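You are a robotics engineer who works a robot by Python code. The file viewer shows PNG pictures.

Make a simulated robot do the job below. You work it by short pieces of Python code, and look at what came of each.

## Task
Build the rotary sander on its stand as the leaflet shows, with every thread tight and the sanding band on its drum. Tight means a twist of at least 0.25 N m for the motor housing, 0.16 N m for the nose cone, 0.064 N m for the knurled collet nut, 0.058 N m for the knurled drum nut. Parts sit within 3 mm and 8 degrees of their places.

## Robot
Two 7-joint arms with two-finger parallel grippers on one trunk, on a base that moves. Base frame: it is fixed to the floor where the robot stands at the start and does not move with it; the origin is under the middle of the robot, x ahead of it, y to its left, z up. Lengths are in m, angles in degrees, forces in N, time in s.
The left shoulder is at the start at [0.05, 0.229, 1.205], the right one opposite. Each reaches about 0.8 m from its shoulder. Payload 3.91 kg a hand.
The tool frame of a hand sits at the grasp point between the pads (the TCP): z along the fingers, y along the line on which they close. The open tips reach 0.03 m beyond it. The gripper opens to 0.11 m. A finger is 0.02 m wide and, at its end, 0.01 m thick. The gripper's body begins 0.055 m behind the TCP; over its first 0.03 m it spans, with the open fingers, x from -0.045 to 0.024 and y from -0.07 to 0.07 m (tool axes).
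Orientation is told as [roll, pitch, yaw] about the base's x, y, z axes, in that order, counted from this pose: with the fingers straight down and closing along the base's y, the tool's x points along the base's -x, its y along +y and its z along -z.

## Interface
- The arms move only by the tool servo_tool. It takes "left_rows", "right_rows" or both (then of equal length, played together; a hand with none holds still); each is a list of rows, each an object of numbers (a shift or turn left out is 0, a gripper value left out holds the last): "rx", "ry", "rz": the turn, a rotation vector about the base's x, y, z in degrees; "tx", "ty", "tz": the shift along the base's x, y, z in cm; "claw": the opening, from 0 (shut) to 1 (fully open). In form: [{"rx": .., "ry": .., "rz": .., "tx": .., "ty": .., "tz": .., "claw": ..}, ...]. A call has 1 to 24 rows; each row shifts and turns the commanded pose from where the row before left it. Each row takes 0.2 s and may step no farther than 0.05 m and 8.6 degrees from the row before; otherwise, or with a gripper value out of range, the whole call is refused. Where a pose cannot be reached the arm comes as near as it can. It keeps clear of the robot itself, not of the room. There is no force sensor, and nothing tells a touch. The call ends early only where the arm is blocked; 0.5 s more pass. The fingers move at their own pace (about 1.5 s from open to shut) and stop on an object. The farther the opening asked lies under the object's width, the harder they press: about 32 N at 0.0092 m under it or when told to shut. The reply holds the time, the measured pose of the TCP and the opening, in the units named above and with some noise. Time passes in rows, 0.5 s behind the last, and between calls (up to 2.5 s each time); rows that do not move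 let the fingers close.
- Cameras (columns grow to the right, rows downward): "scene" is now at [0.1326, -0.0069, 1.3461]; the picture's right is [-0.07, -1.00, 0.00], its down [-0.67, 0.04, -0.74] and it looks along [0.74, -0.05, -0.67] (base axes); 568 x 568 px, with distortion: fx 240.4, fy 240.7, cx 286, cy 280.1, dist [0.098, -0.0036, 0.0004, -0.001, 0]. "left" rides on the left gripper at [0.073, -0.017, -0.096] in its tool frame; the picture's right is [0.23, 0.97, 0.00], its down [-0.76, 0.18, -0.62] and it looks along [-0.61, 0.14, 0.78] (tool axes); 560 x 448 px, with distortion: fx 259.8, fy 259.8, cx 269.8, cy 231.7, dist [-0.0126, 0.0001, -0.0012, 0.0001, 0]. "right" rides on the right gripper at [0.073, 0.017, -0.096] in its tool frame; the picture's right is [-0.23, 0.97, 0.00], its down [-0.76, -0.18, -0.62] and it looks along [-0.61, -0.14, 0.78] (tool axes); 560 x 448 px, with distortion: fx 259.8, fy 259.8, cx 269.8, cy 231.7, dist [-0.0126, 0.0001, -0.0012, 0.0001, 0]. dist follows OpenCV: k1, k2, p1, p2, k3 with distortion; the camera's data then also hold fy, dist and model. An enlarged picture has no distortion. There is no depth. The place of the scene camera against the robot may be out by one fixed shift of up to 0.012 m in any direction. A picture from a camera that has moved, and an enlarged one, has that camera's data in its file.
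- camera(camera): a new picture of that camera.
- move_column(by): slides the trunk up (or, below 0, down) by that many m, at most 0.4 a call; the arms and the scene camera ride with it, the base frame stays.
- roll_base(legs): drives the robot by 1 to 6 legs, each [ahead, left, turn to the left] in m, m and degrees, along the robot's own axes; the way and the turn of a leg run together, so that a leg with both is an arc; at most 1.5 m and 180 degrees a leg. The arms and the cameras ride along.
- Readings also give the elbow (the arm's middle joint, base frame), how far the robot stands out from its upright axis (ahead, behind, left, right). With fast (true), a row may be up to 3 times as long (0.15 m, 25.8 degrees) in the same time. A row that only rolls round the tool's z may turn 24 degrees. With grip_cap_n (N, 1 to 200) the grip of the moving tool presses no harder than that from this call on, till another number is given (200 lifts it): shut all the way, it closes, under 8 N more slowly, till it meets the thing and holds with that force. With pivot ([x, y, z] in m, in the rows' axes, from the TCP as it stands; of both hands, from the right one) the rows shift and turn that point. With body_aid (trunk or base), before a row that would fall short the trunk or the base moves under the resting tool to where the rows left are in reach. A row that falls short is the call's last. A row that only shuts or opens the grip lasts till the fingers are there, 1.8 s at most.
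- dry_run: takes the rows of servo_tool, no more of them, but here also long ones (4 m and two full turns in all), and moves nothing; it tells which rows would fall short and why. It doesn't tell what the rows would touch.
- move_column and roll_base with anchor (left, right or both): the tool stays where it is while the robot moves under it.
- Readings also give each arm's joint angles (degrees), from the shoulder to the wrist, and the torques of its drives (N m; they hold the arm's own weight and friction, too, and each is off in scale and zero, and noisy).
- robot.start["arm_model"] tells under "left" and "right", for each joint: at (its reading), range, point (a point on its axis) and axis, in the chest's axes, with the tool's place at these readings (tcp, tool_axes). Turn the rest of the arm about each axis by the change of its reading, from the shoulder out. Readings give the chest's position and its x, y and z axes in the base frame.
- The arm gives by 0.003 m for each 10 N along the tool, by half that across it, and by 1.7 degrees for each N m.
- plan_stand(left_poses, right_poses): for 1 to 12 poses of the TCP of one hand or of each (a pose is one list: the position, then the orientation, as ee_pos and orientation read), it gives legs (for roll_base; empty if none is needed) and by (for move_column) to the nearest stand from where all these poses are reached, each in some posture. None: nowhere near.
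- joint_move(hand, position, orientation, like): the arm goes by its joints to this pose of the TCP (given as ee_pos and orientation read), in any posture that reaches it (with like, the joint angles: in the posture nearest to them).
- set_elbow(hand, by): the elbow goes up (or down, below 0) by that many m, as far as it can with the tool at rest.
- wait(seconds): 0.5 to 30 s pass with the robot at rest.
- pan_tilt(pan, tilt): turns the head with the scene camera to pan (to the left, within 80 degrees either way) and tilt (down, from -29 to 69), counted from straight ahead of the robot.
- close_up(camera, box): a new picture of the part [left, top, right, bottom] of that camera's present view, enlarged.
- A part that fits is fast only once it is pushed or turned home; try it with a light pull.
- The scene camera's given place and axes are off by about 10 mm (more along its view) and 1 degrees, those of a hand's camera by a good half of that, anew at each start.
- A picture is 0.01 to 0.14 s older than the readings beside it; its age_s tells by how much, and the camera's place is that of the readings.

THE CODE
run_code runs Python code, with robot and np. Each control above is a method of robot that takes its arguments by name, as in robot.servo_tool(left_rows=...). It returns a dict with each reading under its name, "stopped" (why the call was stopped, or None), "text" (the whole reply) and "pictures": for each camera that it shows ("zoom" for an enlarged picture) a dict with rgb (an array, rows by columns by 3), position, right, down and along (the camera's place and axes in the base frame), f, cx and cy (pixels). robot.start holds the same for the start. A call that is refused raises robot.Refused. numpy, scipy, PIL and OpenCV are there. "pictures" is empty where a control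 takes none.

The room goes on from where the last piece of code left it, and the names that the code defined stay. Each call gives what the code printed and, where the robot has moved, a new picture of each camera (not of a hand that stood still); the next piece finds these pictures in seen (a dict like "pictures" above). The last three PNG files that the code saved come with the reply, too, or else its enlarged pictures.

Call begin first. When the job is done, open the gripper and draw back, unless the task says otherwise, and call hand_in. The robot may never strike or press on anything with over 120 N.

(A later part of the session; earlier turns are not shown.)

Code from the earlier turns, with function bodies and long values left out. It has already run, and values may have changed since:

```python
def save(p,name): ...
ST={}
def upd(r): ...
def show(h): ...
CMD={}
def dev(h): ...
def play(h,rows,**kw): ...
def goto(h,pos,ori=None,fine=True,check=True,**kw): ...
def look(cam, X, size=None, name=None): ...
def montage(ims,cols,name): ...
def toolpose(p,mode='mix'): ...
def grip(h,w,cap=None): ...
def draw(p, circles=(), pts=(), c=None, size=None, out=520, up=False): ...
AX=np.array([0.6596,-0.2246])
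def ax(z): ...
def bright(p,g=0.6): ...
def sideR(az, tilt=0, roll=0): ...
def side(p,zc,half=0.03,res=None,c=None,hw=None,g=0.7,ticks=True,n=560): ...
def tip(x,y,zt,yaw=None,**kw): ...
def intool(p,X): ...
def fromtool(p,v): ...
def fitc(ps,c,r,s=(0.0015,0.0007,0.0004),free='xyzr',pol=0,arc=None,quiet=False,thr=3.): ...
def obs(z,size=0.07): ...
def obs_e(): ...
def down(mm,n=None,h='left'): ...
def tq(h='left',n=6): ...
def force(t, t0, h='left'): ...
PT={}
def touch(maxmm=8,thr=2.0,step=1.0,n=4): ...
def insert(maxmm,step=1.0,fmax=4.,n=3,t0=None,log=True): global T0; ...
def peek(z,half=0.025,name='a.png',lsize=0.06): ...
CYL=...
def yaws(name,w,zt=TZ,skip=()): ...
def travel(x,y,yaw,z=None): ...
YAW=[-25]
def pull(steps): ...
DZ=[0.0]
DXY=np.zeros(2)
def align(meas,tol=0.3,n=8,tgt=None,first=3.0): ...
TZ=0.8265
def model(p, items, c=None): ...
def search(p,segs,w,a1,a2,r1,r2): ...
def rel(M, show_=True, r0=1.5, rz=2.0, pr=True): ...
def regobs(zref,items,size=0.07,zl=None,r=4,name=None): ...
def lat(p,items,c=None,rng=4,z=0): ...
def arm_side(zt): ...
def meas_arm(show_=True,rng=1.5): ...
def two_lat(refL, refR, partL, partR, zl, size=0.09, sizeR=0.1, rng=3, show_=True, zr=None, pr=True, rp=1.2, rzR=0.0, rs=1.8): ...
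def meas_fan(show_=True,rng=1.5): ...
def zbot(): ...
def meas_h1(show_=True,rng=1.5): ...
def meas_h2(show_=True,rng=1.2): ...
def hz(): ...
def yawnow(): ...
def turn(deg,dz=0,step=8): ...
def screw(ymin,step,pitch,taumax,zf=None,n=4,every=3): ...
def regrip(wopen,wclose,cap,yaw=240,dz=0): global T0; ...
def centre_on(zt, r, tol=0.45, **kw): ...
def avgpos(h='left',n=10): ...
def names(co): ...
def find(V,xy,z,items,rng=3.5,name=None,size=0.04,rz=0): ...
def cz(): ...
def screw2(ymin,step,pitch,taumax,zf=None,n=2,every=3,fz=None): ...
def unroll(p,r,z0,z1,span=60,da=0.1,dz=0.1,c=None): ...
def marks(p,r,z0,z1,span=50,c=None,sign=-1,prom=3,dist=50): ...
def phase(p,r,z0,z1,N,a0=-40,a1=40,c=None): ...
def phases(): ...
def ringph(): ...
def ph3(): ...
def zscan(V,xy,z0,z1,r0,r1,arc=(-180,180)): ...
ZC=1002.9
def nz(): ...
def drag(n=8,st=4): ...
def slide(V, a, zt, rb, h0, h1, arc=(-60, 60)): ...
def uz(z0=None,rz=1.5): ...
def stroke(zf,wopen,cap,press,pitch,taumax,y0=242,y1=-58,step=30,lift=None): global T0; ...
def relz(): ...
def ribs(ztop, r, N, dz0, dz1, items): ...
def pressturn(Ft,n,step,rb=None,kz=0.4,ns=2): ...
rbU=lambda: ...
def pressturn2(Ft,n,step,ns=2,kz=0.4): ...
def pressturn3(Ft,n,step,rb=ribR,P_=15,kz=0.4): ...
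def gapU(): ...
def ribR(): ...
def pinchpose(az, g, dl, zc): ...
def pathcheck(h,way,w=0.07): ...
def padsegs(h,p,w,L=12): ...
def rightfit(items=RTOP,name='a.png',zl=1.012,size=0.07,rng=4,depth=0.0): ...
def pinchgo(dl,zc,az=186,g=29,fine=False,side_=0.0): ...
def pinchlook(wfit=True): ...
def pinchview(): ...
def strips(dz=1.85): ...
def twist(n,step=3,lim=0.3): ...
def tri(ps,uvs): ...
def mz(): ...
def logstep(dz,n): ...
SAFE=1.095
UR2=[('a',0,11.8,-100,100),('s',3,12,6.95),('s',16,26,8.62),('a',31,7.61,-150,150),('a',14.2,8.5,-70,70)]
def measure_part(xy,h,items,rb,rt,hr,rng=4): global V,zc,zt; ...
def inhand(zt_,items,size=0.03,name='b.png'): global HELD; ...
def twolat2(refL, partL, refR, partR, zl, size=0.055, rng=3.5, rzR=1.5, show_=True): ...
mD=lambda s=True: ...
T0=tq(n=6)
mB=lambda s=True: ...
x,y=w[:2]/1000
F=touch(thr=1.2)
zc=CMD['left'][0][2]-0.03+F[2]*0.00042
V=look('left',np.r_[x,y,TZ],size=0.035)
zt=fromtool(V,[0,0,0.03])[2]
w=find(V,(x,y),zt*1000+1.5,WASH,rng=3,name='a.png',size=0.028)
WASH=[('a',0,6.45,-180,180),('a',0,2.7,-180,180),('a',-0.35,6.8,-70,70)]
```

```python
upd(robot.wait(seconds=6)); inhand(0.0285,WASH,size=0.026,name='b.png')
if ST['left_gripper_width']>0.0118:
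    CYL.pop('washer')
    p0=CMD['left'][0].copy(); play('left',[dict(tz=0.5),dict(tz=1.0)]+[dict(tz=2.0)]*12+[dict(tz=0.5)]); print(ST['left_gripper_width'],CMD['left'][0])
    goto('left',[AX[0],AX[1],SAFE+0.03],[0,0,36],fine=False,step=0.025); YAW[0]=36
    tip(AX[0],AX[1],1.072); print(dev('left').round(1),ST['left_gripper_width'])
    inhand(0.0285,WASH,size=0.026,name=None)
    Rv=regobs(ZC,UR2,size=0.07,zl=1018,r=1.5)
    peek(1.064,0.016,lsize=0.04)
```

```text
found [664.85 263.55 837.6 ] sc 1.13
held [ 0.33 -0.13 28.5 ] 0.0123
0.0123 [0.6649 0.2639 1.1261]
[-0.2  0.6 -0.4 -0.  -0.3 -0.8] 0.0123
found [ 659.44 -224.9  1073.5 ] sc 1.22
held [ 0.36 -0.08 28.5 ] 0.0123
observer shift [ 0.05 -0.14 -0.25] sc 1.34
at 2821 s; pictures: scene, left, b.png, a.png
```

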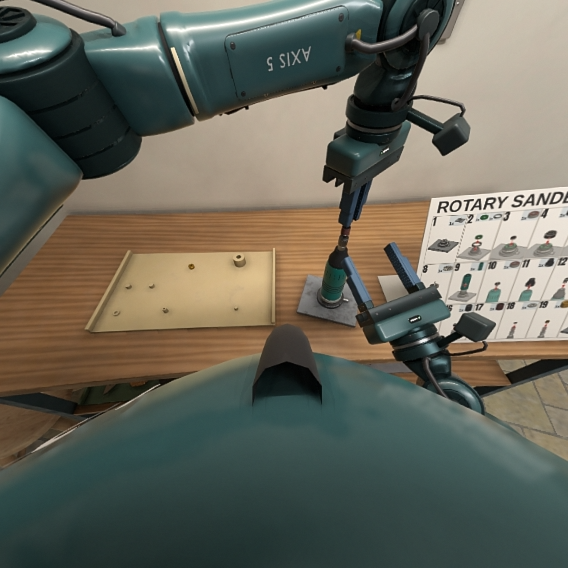

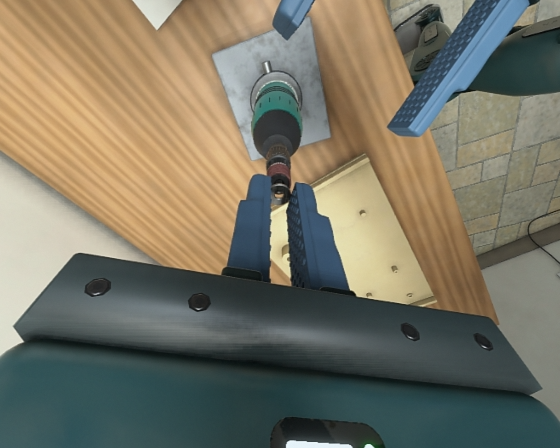

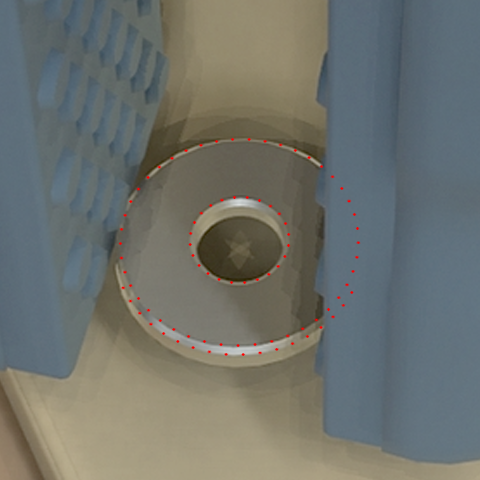

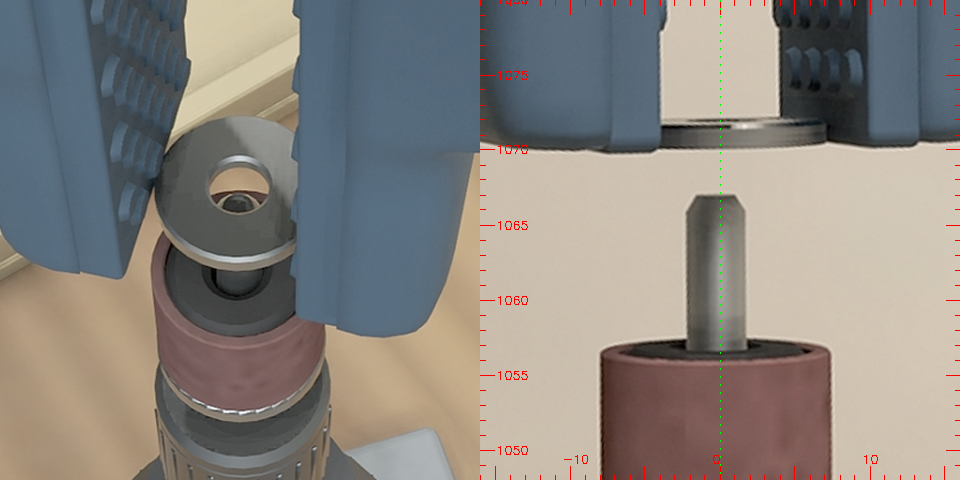

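```python
MW=dict(zref=1056.5,refL=[('a',0,7.6,-80,80),('a',0,6.43,-80,80),('a',10.35,1.2,-180,180),('a',-12.9,7.7,-60,60)],refR=[('s',-12,-1,7.6),('s',1.5,9,1.95),('a',0,7.6,-180,180),('a',10.35,1.2,-180,180)],
        partL=WASH,partR=[('a',-1.5,6.6,-20,80),('a',0,6.45,120,200),('a',0,2.7,-180,180)],size=0.045,sizeR=0.055,dzv=0,dlook=0)
DXY[:]=[0,0]; DZ[0]=-0.0017
Y,L,Rv=rel(MW,r0=2,rz=1.0)
```

```text
z 1071.80 off [-0.15 -1.29] side-left +1.05 in hand [0. 0.] hand err [-0.2 -0.4 -1.7] obs [-0.1  0.2  0.2] sc 1.1 2.0 1.2 1.5
at 2821 s; pictures: a.png
```

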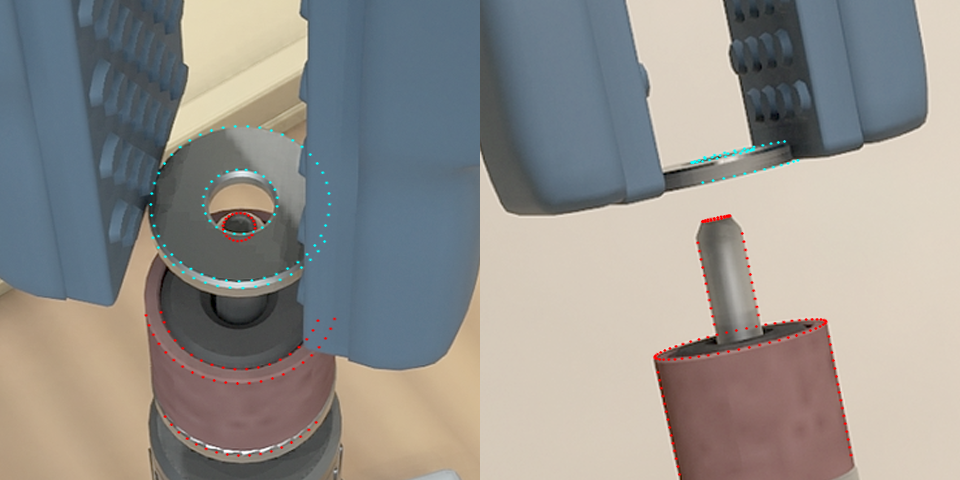

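```python
MW['wside']=0.0
play('left',[dict(tx=0.036,ty=0.07,tz=-0.1)])
def mW():
    Y,L,Rv=rel(MW,r0=1.5,rz=1.0); L['sres']=0; return Y,L,Rv
Y,L,Rv=align(mW,tol=0.45,n=4)
if np.linalg.norm(Y[:2]-AX)<0.0007:
    tot,F=insert(6,1,1.5,n=2)
    if tot>5.9: tot,F=insert(10,1,1.5,n=2,t0=T0)
peek(1.06,0.016,lsize=0.04,name='b.png')
```

```text
z 1071.68 off [-0.45 -0.82] side-left -1.05 in hand [ 0. -0.] hand err [-0.7 -1.2 -0.8] obs [-0.1  0.2  0.2] sc 1.1 2.0 1.2 1.7
z 1071.90 off [-0.61  0.06] side-left +1.12 in hand [0. 0.] hand err [-1.1 -0.8 -0.6] obs [-0.1  0.2  0.2] sc 1.1 2.0 1.2 1.5
z 1071.78 off [-0.58  0.18] side-left +1.12 in hand [-0.  0.] hand err [-1.4 -0.7 -0.7] obs [-0.1  0.2  0.2] sc 1.1 2.0 1.2 1.5
z 1071.78 off [0.24 0.16] side-left +1.02 in hand [ 0.  -0.1] hand err [-1.  -0.5 -0.7] obs [-0.1  0.2  0.2] sc 1.0 2.0 1.2 1.4
1:(-0.2,0.0,-1.3) 2:(-0.1,-0.0,-0.8) 3:(0.1,-0.1,-0.4) 4:(-0.2,0.1,-0.3) 5:(-0.2,-0.1,-0.2) 6:(0.0,-0.1,-0.7)
tip z cmd 1065.0 dev [-0.5  0.1  0.2]
1:(-0.1,-0.1,-0.8) 2:(-0.2,-0.1,-0.2) 3:(0.0,0.0,-0.7) 4:(-0.1,-0.0,-0.8) 5:(-0.1,-0.0,-0.5) 6:(0.0,-0.1,-0.1) 7:(-0.2,-0.0,0.7) 8:(-0.0,-0.2,1.1) 9:(-0.0,0.0,4.0)
tip z cmd 1056.0 dev [-0.5  0.6  0.9]
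at 2842 s; pictures: scene, left, a.png, b.png
```

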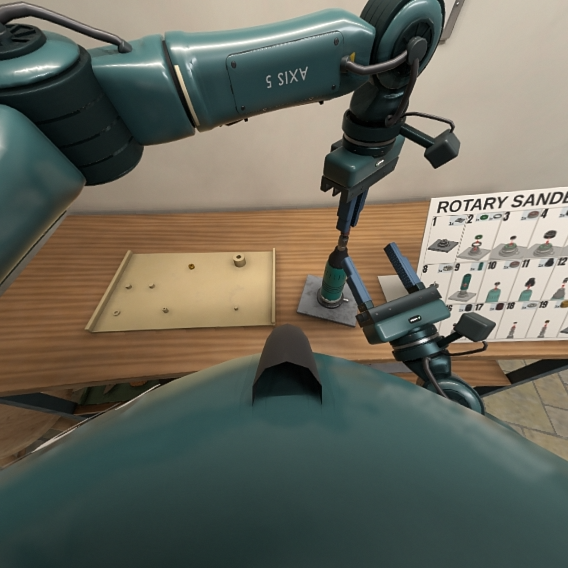

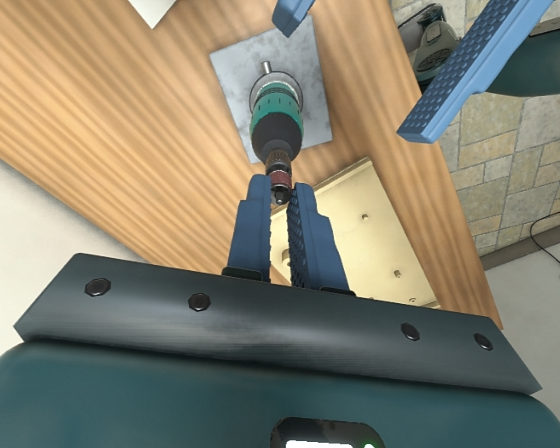

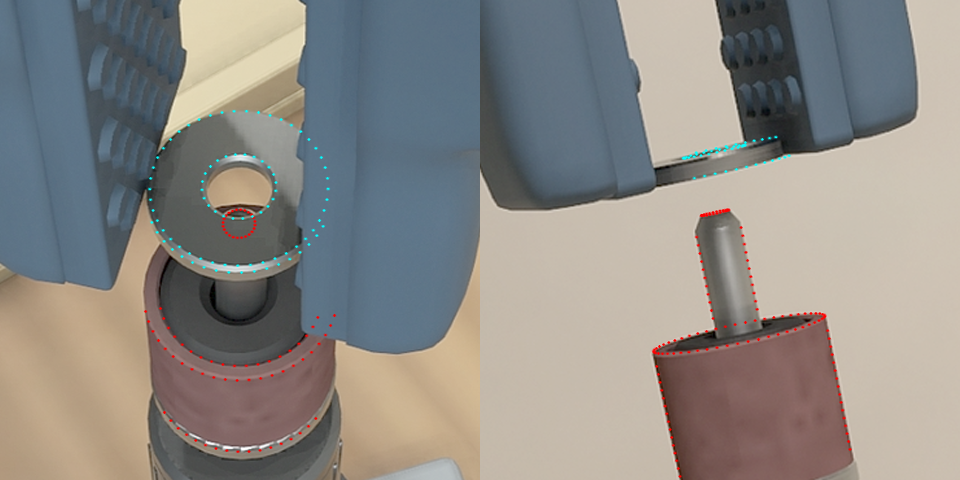

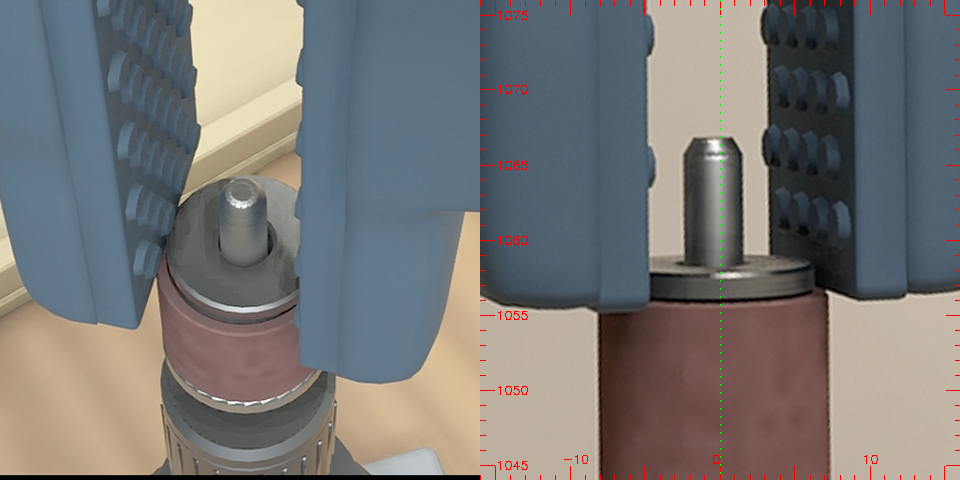

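```python
down(-2.2,1); grip('left',0.026,cap=200); play('left',[dict(tz=1.0)]*2)
Rv=obs(1.055,0.05); s1=side(Rv,1.055,0.016,n=560)
dl=dev('left'); print(dl.round(1)); yaws('dnut',0.026)
x,y=PT['dnut'][:2]; travel(x,y,126); tip(x,y,0.858)
V=look('left',np.r_[x,y,0.832],size=0.05); montage([s1,draw(bright(V),c=np.r_[x,y,0.832],size=0.035,up=True,out=560)],2,'a.png')
```

```text
[-1.1  0.4 -0.6 -0.  -0.3 -0.8]
dnut -30:72armbase -15:72peg2 0:69peg2 15:69peg2 30:70peg2 45:69peg2 60:69peg2 75:73peg2 90:79peg2 105:86peg2 120:90mandrel 135:83armbase 150:78peg2 165:72peg2 180:69peg2 195:69peg2 210:70peg2 225:69peg2 240:69peg2 255:73peg2 270:79peg2
at 2851 s; pictures: scene, left, a.png
```

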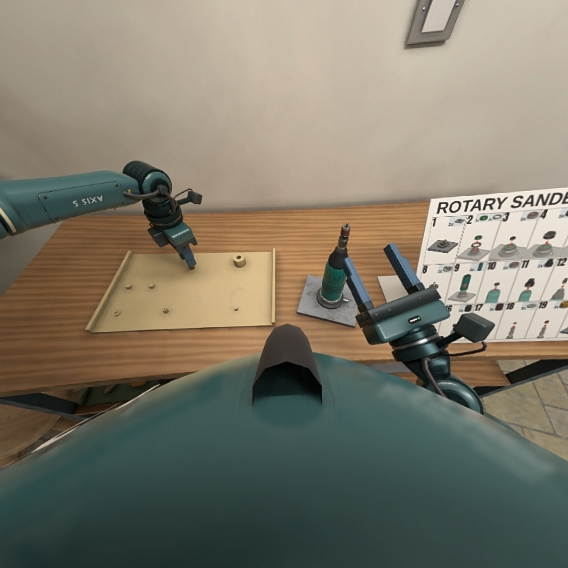

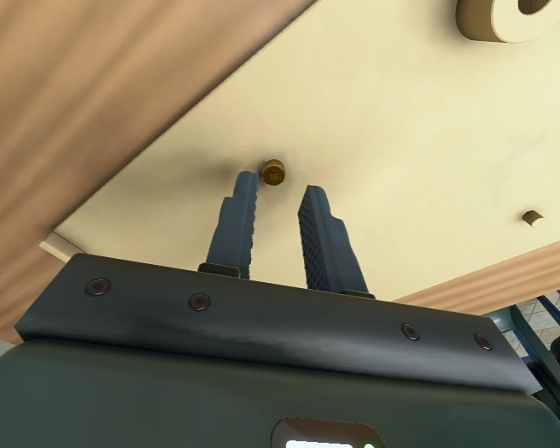

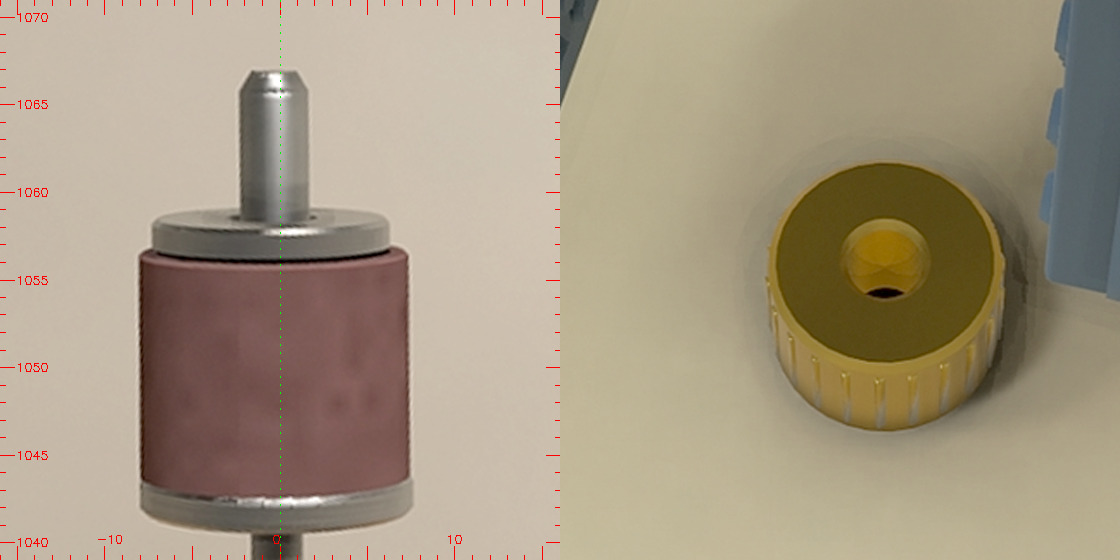

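```python
DN=[('a',0,6.65,-180,180),('a',0,2.75,-180,180)]
c_1,h,im=measure_part((x,y),9,DN,7.1,6.65,(6,12),rng=5.5); save(im,'a.png')
print(fitc(V,c_1,0.00275,free='r',s=(0.0004,0.0003),thr=1.5))
```

```text
found [820.49 124.77 835.5 ] sc 0.96
touch after 4.0 F [0.3 0.5 2. ] tip z cmd 826.5
found [819.89 123.8  835.5 ] sc 1.74
circle [819.88 123.79 835.5    6.61] n 90 inl 90 mad 0.009
[(np.float64(8.8), 1.41), (np.float64(8.3), 0.77), (np.float64(7.4), 0.59)]
[0.8198 0.1239 0.8353] 8.79999999999999 0.006619297249008859 0.8273554087683418
circle [819.78 123.87 835.3    2.76] n 88 inl 64 mad 0.021
[0.8198 0.1239 0.8353 0.0028]
at 2860 s; pictures: scene, left, a.png
```

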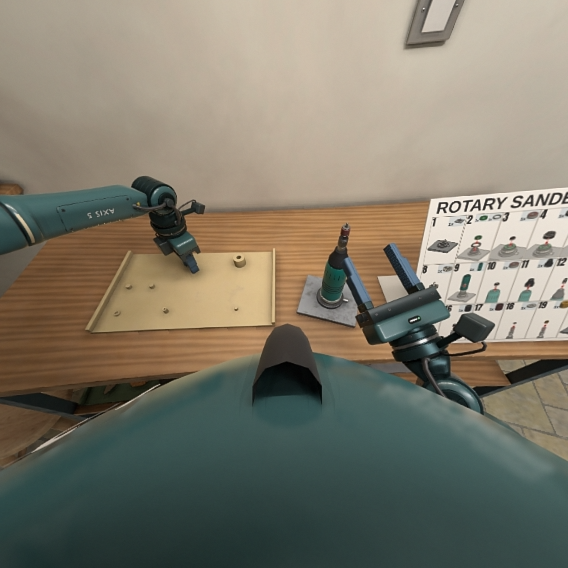

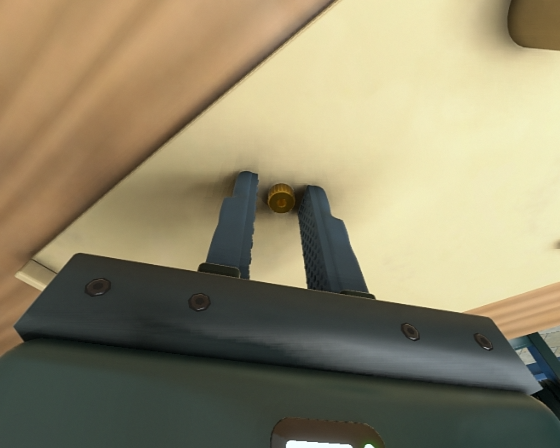

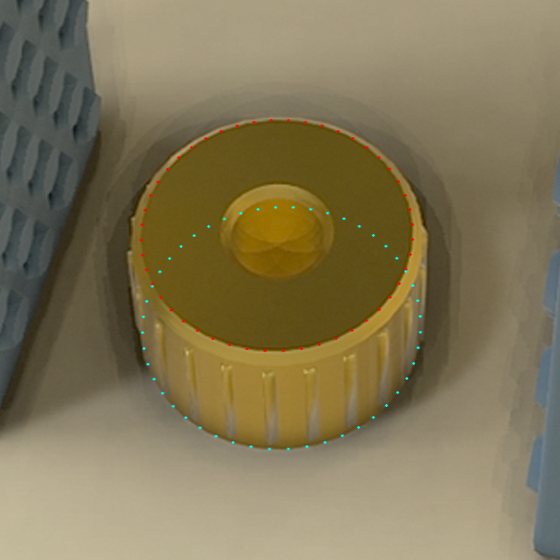

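```python
x,y=c_1[:2]; tip(x,y,zc+0.003); T0=tq(n=6); print(grip('left',0.003,cap=15)); print(force(tq(),T0).round(1))
pull([3,7,15]); CYL.pop('dnut')
DN=[('a',0,6.62,-180,180),('a',0,2.76,-180,180)]
inhand(0.033-0.0088,DN)
travel(AX[0],AX[1],126); tip(AX[0],AX[1],1.0745); print(dev('left').round(1))
Rv=regobs(ZC,UR2,size=0.07,zl=1018,r=1.5); DZ[0]=-0.0003
REFW=[('a',1056.5,7.6,-80,80),('a',1058.3,6.45,-80,80),('a',1043.6,7.7,-70,70),('s',1046,1054,7.6)]
mN=lambda s=True:twolat2(REFW,DN,[('s',1059.5,1065.5,1.95)],lambda z:[('s',z-8.4,z-6.3,7.15),('a',z-8.8,7.1,-80,80)],1064,show_=s,rng=4,size=0.055)
Y,L,Rv=mN()
```

```text
0.0133
[ 0.1 -0.1  0. ]
+3:(-0.1,-0.0,0.2) +7:(-0.0,-0.0,0.2) +15:(0.0,-0.0,0.3) [-0.8  0.2  0.9]
found [820.08 123.6  861.16] sc 1.27
held [ 0.38 -0.1  24.2 ] 0.0132
[-0.8  1.6  0.3  0.1  0.1 -0.9]
observer shift [-0.03  0.09  0.05] sc 1.35
off [-1.52  0.67] left alone [-0.99  0.25] datum z 1079.6 rod -0.28 sc [1.3 1.1 2.1 2.2]
at 2877 s; pictures: scene, left, b.png, a.png
```

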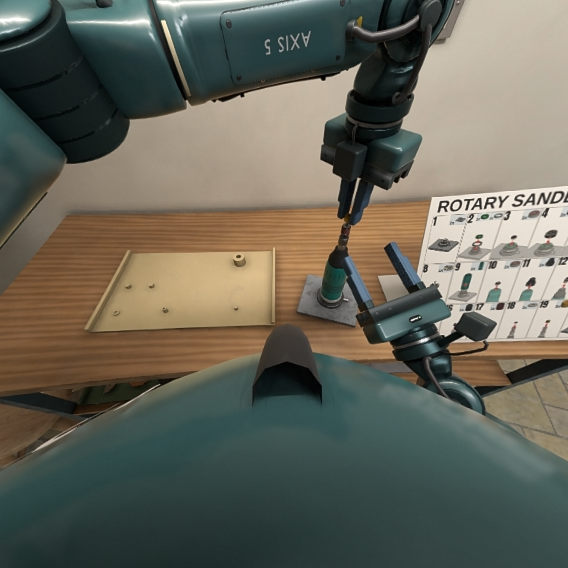

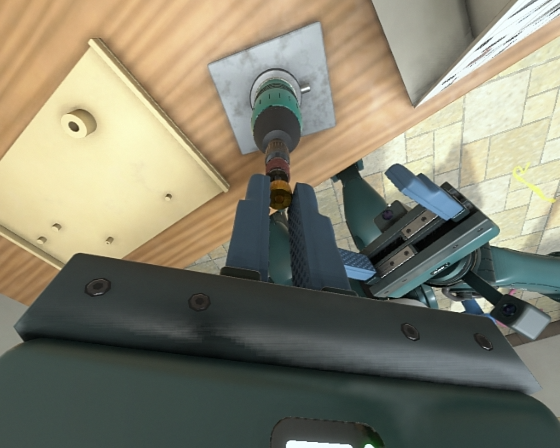

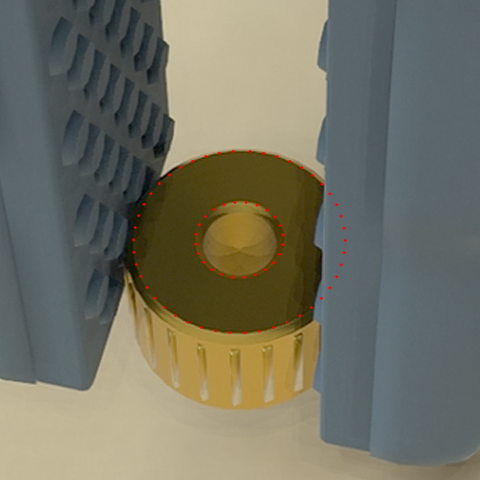

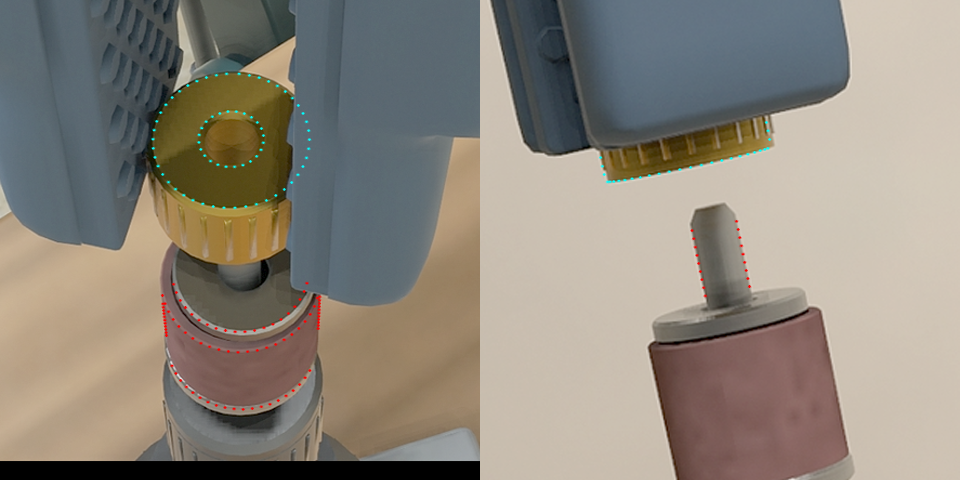

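```python
play('left',[dict(tx=0.147,ty=-0.06,tz=-0.1),dict(tz=-0.1)])
mN=lambda s=True:twolat2(REFW,DN,[('s',1059.5,1065.5,1.95)],lambda z:[('s',z-8.0,z-6.3,7.3),('a',z-8.8,7.15,-85,85)],1064,show_=s,rng=4,size=0.055)
Y,L,Rv=align(mN,tol=0.42,n=5)
if np.linalg.norm(Y[:2]-AX)<0.0006:
    tot,F=insert(12,1,3,n=2)
peek(1.062,0.016,lsize=0.04,name='b.png')
```

```text
off [0.24 0.23] left alone [ 0.56 -0.03] datum z 1077.9 rod -0.25 sc [1.2 1.2 2.1 2.3]
1:(-0.1,0.0,-0.3) 2:(-0.1,0.2,-0.2) 3:(-0.2,0.0,0.5) 4:(-0.2,0.1,0.1) 5:(-0.1,-0.1,1.0) 6:(-0.3,-0.1,0.3) 7:(-0.1,-0.0,-1.5) 8:(0.1,-0.1,0.0) 9:(0.0,-0.0,2.7) 10:(-0.0,-0.2,4.6)
tip z cmd 1062.5 dev [0.2 1.3 3.4]
at 2890 s; pictures: scene, left, a.png, b.png
```

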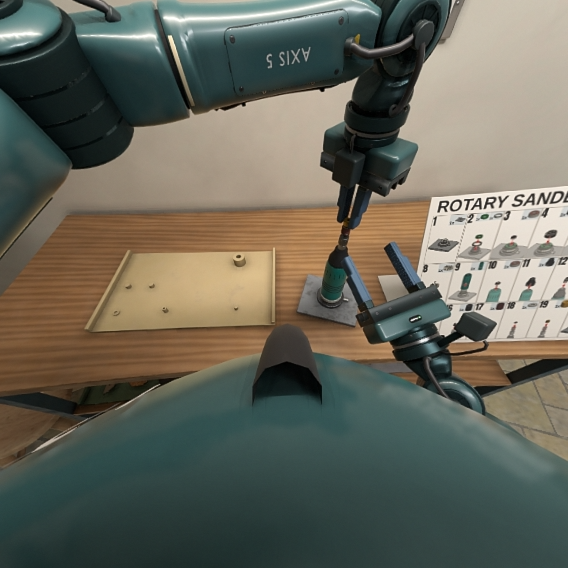

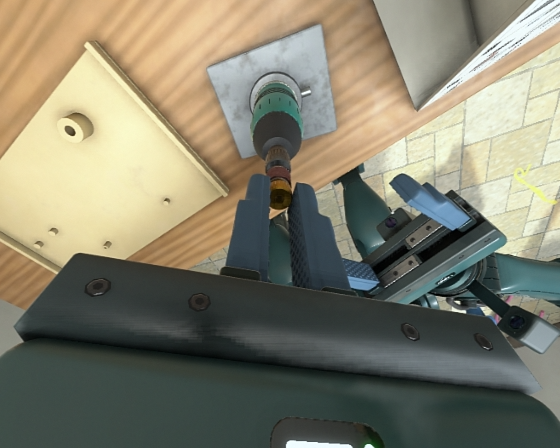

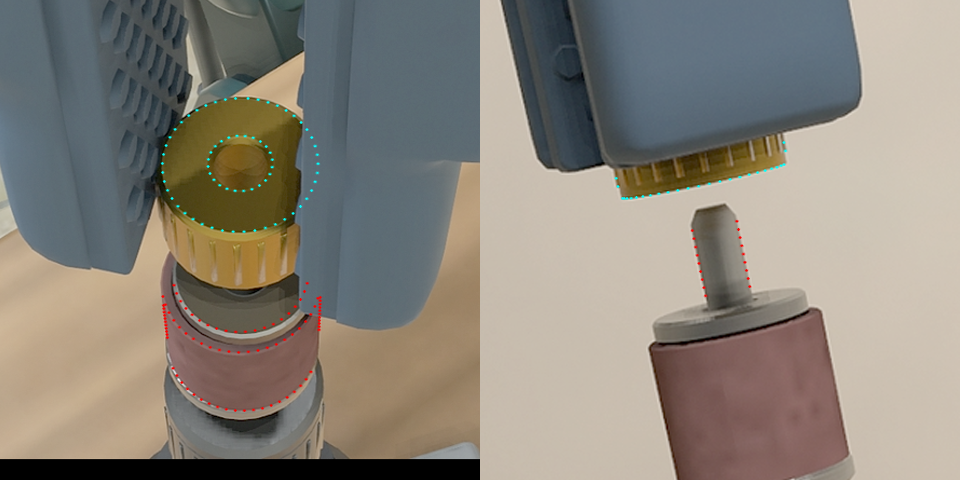

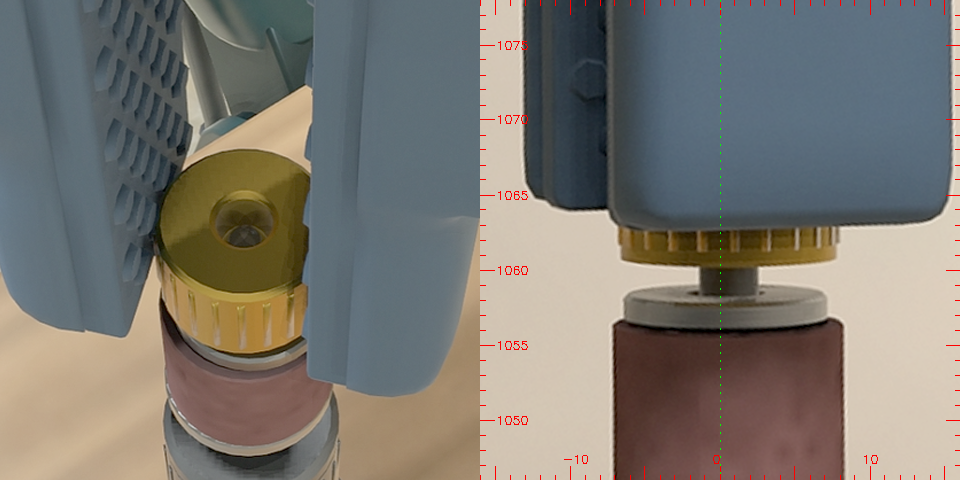

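```python
def dz_():
    Rv=obs(1.056,0.05); e=obs_e()
    wr,s=search(Rv,model(Rv,[('s',-11,-2,7.6),('a',-12.9,7.7,-70,70),('a',-14.7,7.5,-70,70)]),np.r_[AX*1000,1056.5,0],e,(0,0,1),2,1.2)
    w,sc=search(Rv,model(Rv,[('a',0,7.15,-45,45),('a',8.8,6.62,140,220)]),np.r_[wr[:2],wr[2]-1056.5+GZ[0]-0.4,0],e,(0,0,1),0.3,0.8); GZ[0]=w[2]-wr[2]+1056.5
    return Rv,round(GZ[0],2),round(wr[2],2),round(float(sc),2)
GZ=[1061.0]; print(dz_()[1:])
print(screw2(-58,23,0.8,0.12,every=4))
for i in range(2):
    if stroke(dz_,0.026,15,4,0.8,0.12): break
save(side(dz_()[0],1.058,0.014),'a.png')
```

```text
(np.float64(1060.72), np.float64(1056.57), 1.18)
yaw 34  tau7 -0.06 -0.02 -0.04 -0.03 F [-0.   0.3  4.8]
yaw -58  tau7 -0.07 -0.01 -0.03 -0.03 F [0.3 0.2 3. ]
False
z (np.float64(1060.32), np.float64(1056.7), 1.84) w 0.0135 F [ 0.1 -0.1  2.1] dev [-0.6  2.1  1.3]
yaw 92  tau7 0.02 0.01 0.03 0.03 0.07 F [0.  0.3 2.5]
yaw -58  tau7 0.02 0.04 0.03 0.01 -0.00 F [0.5 0.4 2.5]
z (np.float64(1059.6), np.float64(1056.58), 1.65) w 0.0135 F [0.1 0.  3.2] dev [-0.1  1.1  3.3]
yaw 92  tau7 -0.00 0.00 -0.01 0.02 0.02 F [0.3 0.2 1.9]
yaw -58  tau7 0.01 0.00 -0.00 0.01 0.01 F [0.6 0.4 2.4]
at 2955 s; pictures: scene, left, a.png
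```

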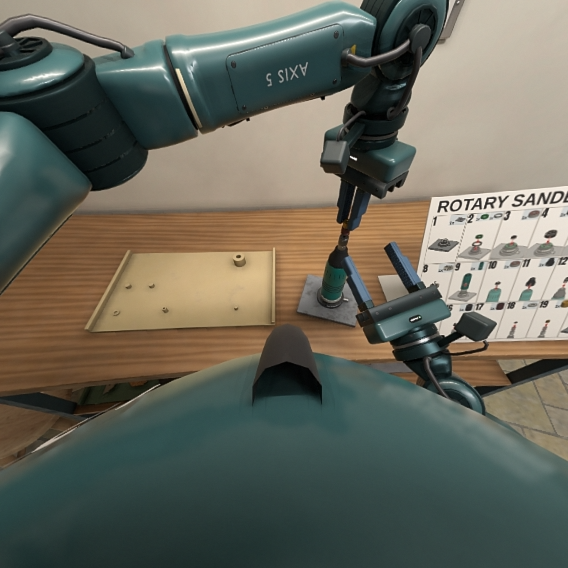

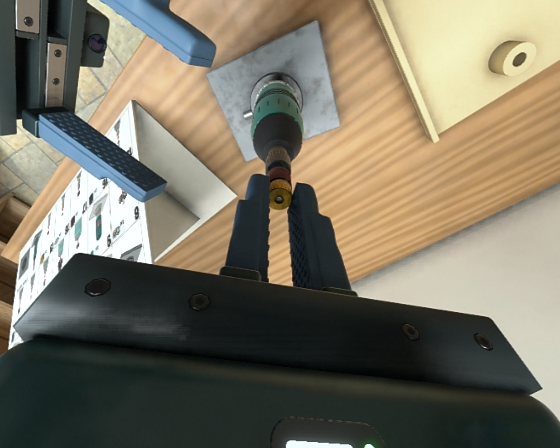

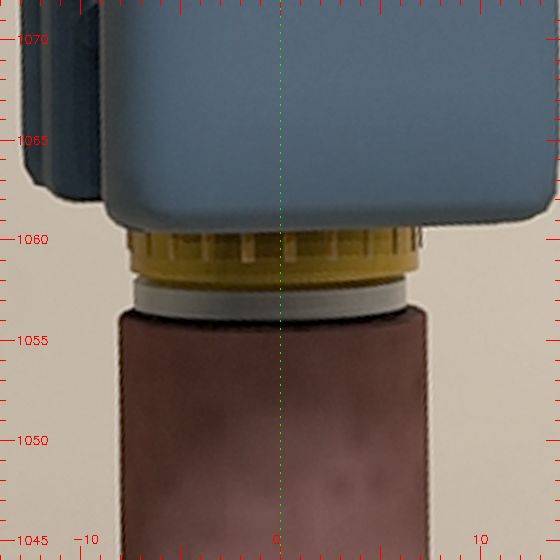

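```python
stroke(dz_,0.026,15,4,0.8,0.12)
F=force(tq(n=2),T0); down(-max(F[2],0)*0.45,1); grip('left',0.026); turn(200-YAW[0],step=22)
dl=dev('left'); print(dl.round(1)); CMD['left'][0]+=np.r_[dl[0]*0.6,dl[1]*0.6,dl[2]-0.9]/1000
Rv,*z=dz_(); print(z); save(side(Rv,1.058,0.014),'a.png')
def holdpose(az,g,past,zc):
    # the pads' middle line crosses the axis at height zc; tips reach past the axis
    R=sideR(az,-g); return np.r_[AX,zc]+R[:,2]*(past-0.030),R
way=[holdpose(190,12,-0.035,1.0463),holdpose(190,12,0.007,1.0463)]
pathcheck('right',way,0.04)
```

```text
z (np.float64(1058.32), np.float64(1056.45), 1.92) w 0.0134 F [ 0.  -0.1  2.4] dev [-0.4  1.3  3.4]
yaw 92  tau7 -0.01 -0.05 0.00 -0.00 -0.01 F [0.1 0.1 2.6]
yaw -58  tau7 -0.02 0.03 0.00 -0.00 -0.00 F [0.6 0.1 3.5]
[ 0.1  1.3  2.9 -0.1  0.3 -0.7]
[np.float64(1057.77), np.float64(1056.62), 1.42]
[ 0.057  0.127  0.008 -0.001] [ -19.   28.  -27.  136.  -70.  -21. -101.]
[ 0.048  0.129  0.    -0.   ] [  -8.   28.  -32.  132.  -59.  -26. -108.]
at 2987 s; pictures: scene, left, a.png
```

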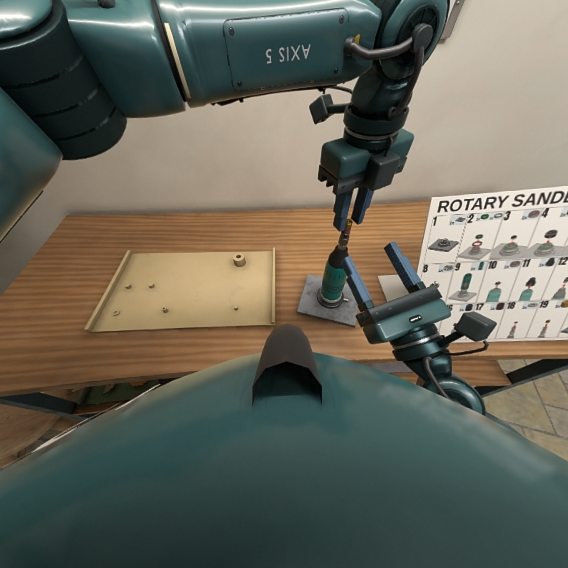

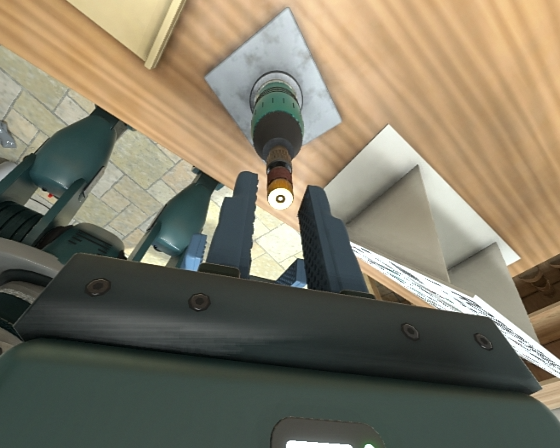

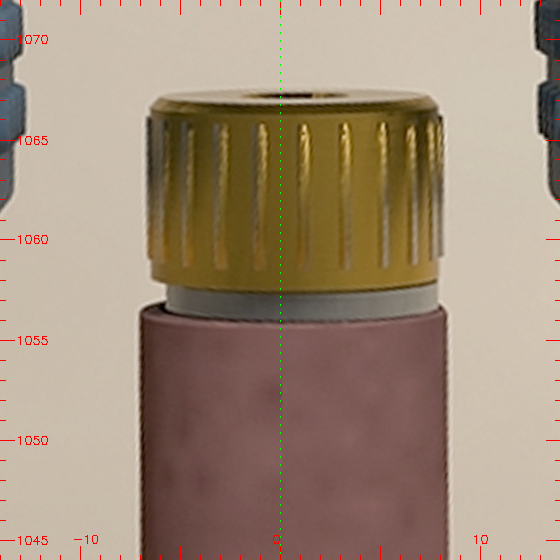

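```python
play('left',[dict(tz=1.2)]*2); grip('right',0.04,cap=200)
RERR=np.array([0.0,-0.0007,-0.002])
p1,Rb=way[0]; goto('right',p1-RERR,Rb,fine=False); show('right')
RT2=[('s',1044.5,1055.5,7.6),('s',1019,1028,8.62),('a',1033.9,7.61,-180,180),('a',1058.2,7.12,-70,70),('a',1041.9,7.6,-70,70)]
d,sc,Rv=rightfit(RT2,'a.png',1.043,0.075); print(d.round(2),sc,dev('right').round(1))
```

```text
right [0.597, -0.2364, 1.0334] [-179.9, 78.0, 9.8] w 0.0406 q [-20.9, 25.8, -25.9, 136.3, -70.1, -19.5, -102.0] t 2989.7
[ 0.08 -0.29  3.65] 1.7374814 [ 0.  -1.5 -1.4  0.   0.  -0.3]
at 2990 s; pictures: scene, right, left, a.png
```

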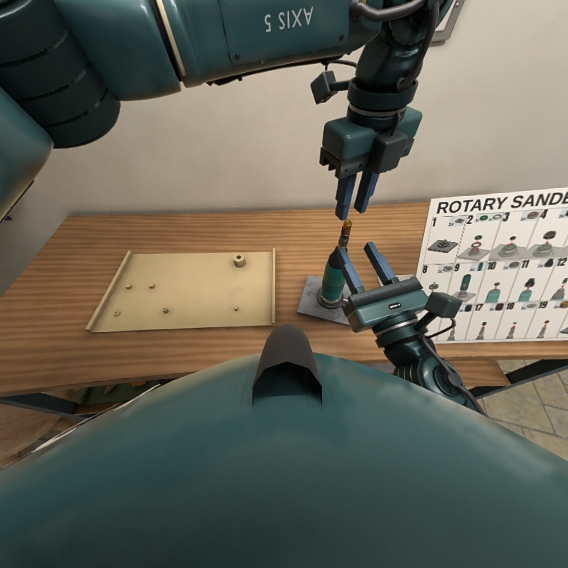

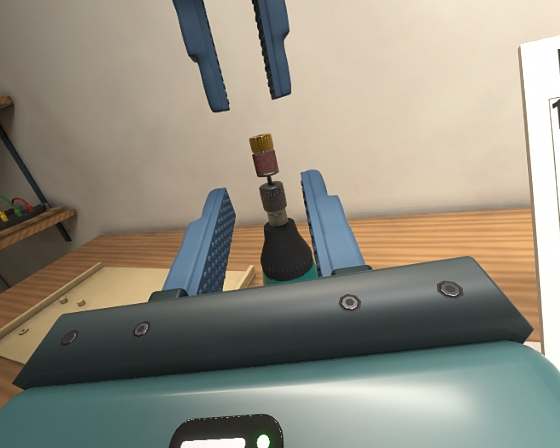

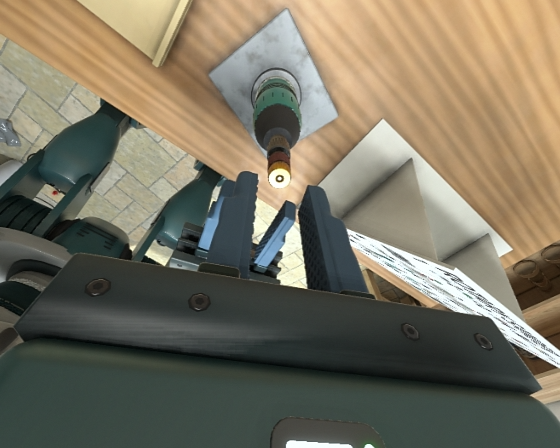

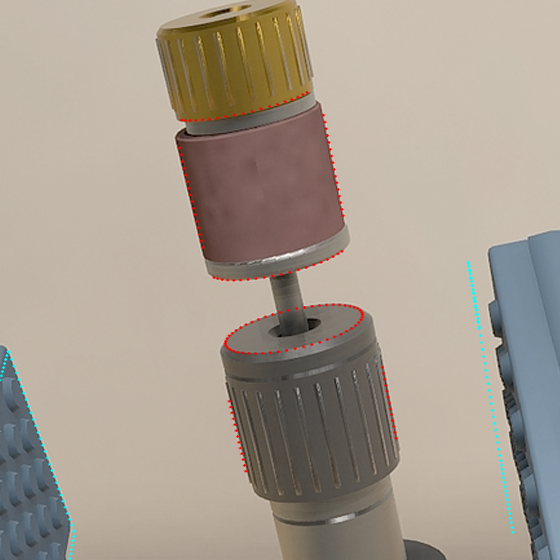

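```python
u_=np.array([np.cos(np.radians(190)),np.sin(np.radians(190)),0]); p1,Rb=way[1]
RERR=-d/1000+u_*0.0016+Rb[:,1]*0.0007
goto('right',p1-RERR,Rb,fine=False,step=0.012); grip('right',0.026)
d,sc,Rv=rightfit(RT2,None,1.045,0.06); print(d.round(2),sc,dev('right').round(1))
pos,R=toolpose(Rv); c0=pos-d/1000+u_*0.0016+R[:,1]*0.0007; v_=R.T@(np.r_[AX,1.0463]-c0); print('axis point in right tool',(v_*1000).round(2))
Rv['position']=Rv['position']-d/1000
L=look('left',ax(1.05),size=0.06)
montage([side(Rv,1.046,0.022,n=520),draw(bright(L),c=ax(1.05),size=0.048,out=520,up=True)],2,'a.png')
```

```text
[ 0.21 -0.64  3.8 ] 1.8466538 [ 1.5  0.  -0.6  0.   0.1 -0.3]
axis point in right tool [ 0.16  0.28 23.1 ]
at 2991 s; pictures: scene, right, a.png
```

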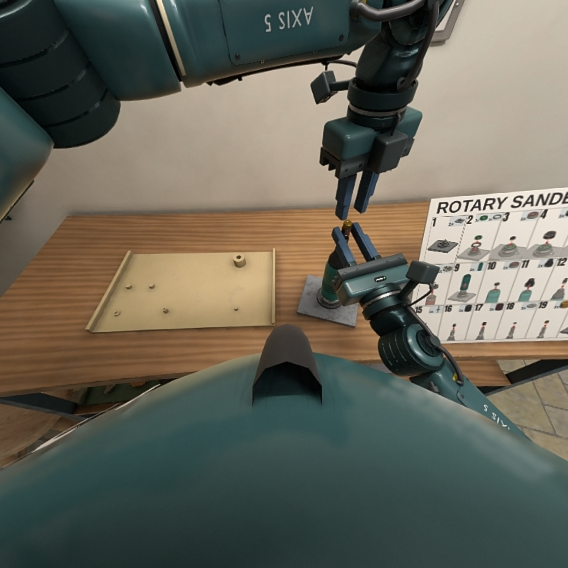

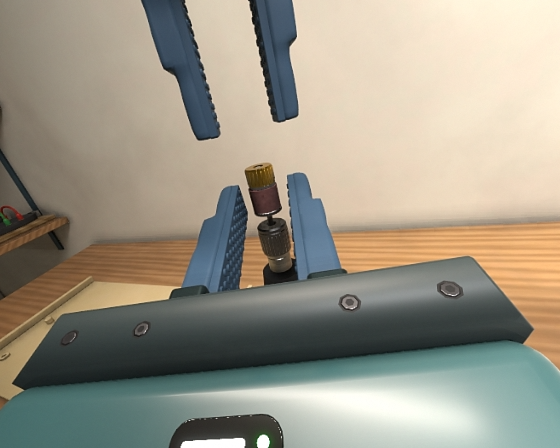

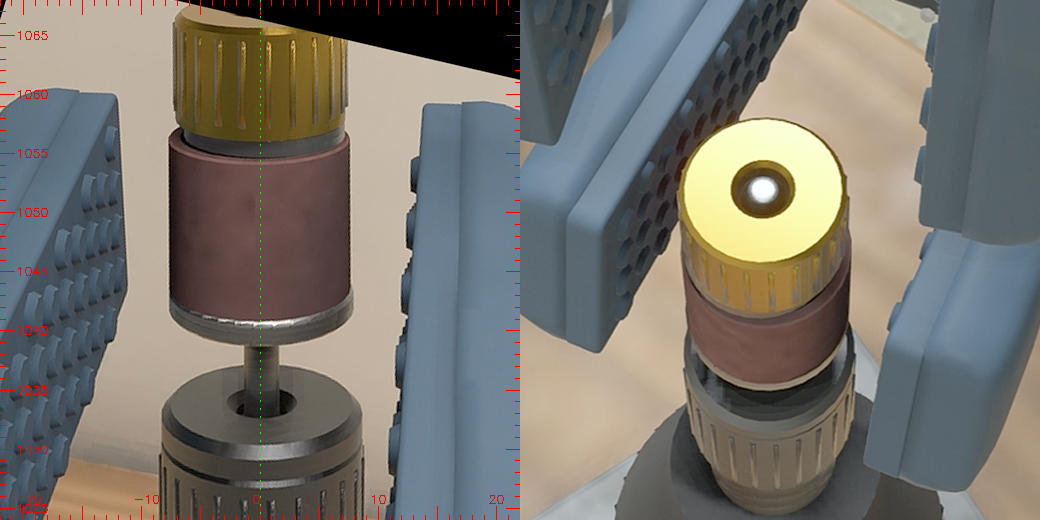

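```python
play('right',[dict(tz=-0.16)]); TR=tq('right',6); print(grip('right',0.0,cap=10),force(tq('right',4),TR,'right').round(1))
print(grip('right',0.0,cap=200),force(tq('right',4),TR,'right').round(1))
turn(20,step=20); L=look('left',ax(1.067),size=0.045); w=find(L,AX,1067.1+0.0,DN,rng=3.5); print(intool(L,w[:3]/1000)*1000,CMD['left'][0],dev('left').round(1))
tip(w[0]/1000,w[1]/1000,1.0655)
L=look('left',ax(1.064),size=0.045); w=find(L,AX,1067.1,DN,rng=3); print(intool(L,w[:3]/1000)*1000)
def holdview():
    Rv=look('right',ax(1.056),size=0.055); Rv['position']=Rv['position']-d/1000; L=look('left',ax(1.06),size=0.05)
    return [side(Rv,1.056,0.018,n=520),draw(bright(L),c=ax(1.06),size=0.04,out=520,up=True)]
montage(holdview(),2,'a.png')
```

```text
0.0152 [-0.   0.1 -0.3]
0.0143 [0.6 0.1 0.2]
found [ 661.42 -224.72 1067.1 ] sc 2.12
[ 0.2265  0.4391 48.6992] [ 0.6611 -0.2244  1.1158] [-1.8 -0.2  1.6 -0.3  0.3 -0.6]
found [ 660.52 -224.9  1067.1 ] sc 2.34
[-0.6951 -0.4535 28.4027]
at 3000 s; pictures: scene, right, left, a.png
```

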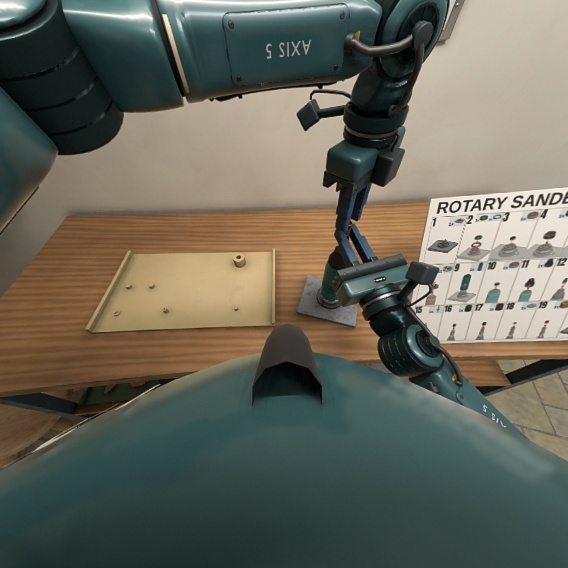

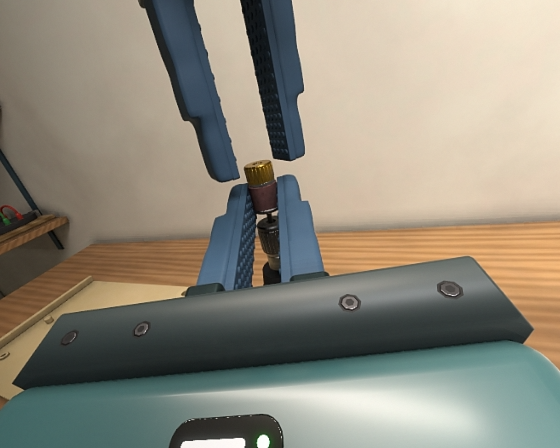

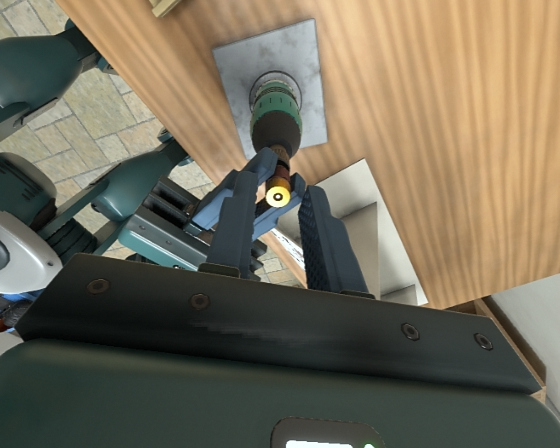

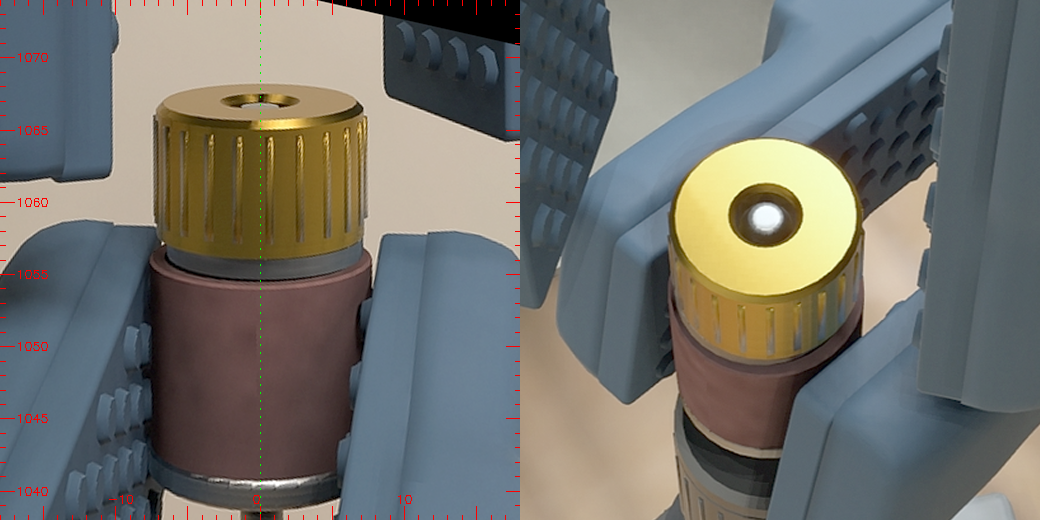

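```python
play('left',[dict(tx=-0.08,ty=-0.015)]); turn(20,step=20); down(4.3,2); T0=tq(n=20)
print(grip('left',0.0,cap=22),force(tq(n=4),T0).round(1))
def ribs2():
    Rv=look('right',ax(1.045),size=0.06); Rv['position']=Rv['position']-d/1000; f=AX-Rv['position'][:2]; f/=np.linalg.norm(f); e=np.array([f[1],-f[0],0])
    w,sc=search(Rv,model(Rv,[('a',1056.5,7.6,-50,40),('a',1043.6,7.7,-50,30),('a',1033.9,7.61,-50,20),('s',1046,1054,7.6,1),('s',1046,1054,7.6,-1)]),np.r_[AX*1000,0,0],e,(0,0,1),1.5,1.0); c=w[:2]/1000
    A,i1=unroll(Rv,7.3,1058+w[2],1061+w[2],span=60,da=0.2,dz=0.1,c=c); A,i2=unroll(Rv,8.6,1024+w[2],1027+w[2],span=60,da=0.2,dz=0.1,c=c); A,i3=unroll(Rv,7.6,1047+w[2],1053+w[2],span=60,da=0.2,dz=0.2,c=c)
    return np.array([phase(Rv,7.3,1059.3+w[2],1060.5+w[2],24,-40,40,c=c),phase(Rv,8.6,1021+w[2],1028+w[2],24,-45,10,c=c)]),np.vstack([i1,i3,i2,np.zeros((3,)+i1.shape[1:],np.uint8)])
def twist2(n,step=3,lim=0.16):
    p0,im0=ribs2(); IM=[im0]; out=[]; TA=[]
    for i in range(n):
        turn(-step); s=[ST['left_joint torques'][6]-T0[6],tq(n=1)[6]-T0[6],tq(n=1)[6]-T0[6]]; p1,im=ribs2(); IM.append(im); TA.append(s)
        out.append('%.2f/%.1f/%.1f'%(np.mean(s),*((p1-p0+10)%15-10))); p0=p1
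        if len(TA)>1 and np.mean(TA[-2:])<-lim: break
    print(' '.join(out),np.mean(TA,0).round(3)); print(force(tq(n=3),T0).round(1),ST['right_gripper_width'],ST['left_gripper_width'],YAW)
    save(np.vstack(IM[-11:]),'a.png')
twist2(14,4)
montage(holdview(),2,'b.png')
```

```text
0.0132 [ 0.4 -1.2  0.4]
-0.03/-9.1/0.1 -0.02/-7.6/0.2 0.03/-8.9/-0.2 -0.04/-7.8/0.2 -0.02/-5.2/-0.0 -0.04/4.9/-0.2 -0.05/2.6/0.1 0.01/-4.1/-0.3 -0.04/-4.3/0.0 -0.07/-2.9/-0.1 -0.05/-3.0/-0.0 -0.06/-3.8/0.1 -0.02/-2.6/0.0 -0.05/-3.0/0.1 [-0.068 -0.02  -0.01 ]
[ 0.1  0.5 -0. ] 0.0143 0.0128 [184]
at 3028 s; pictures: scene, left, a.png, b.png
```

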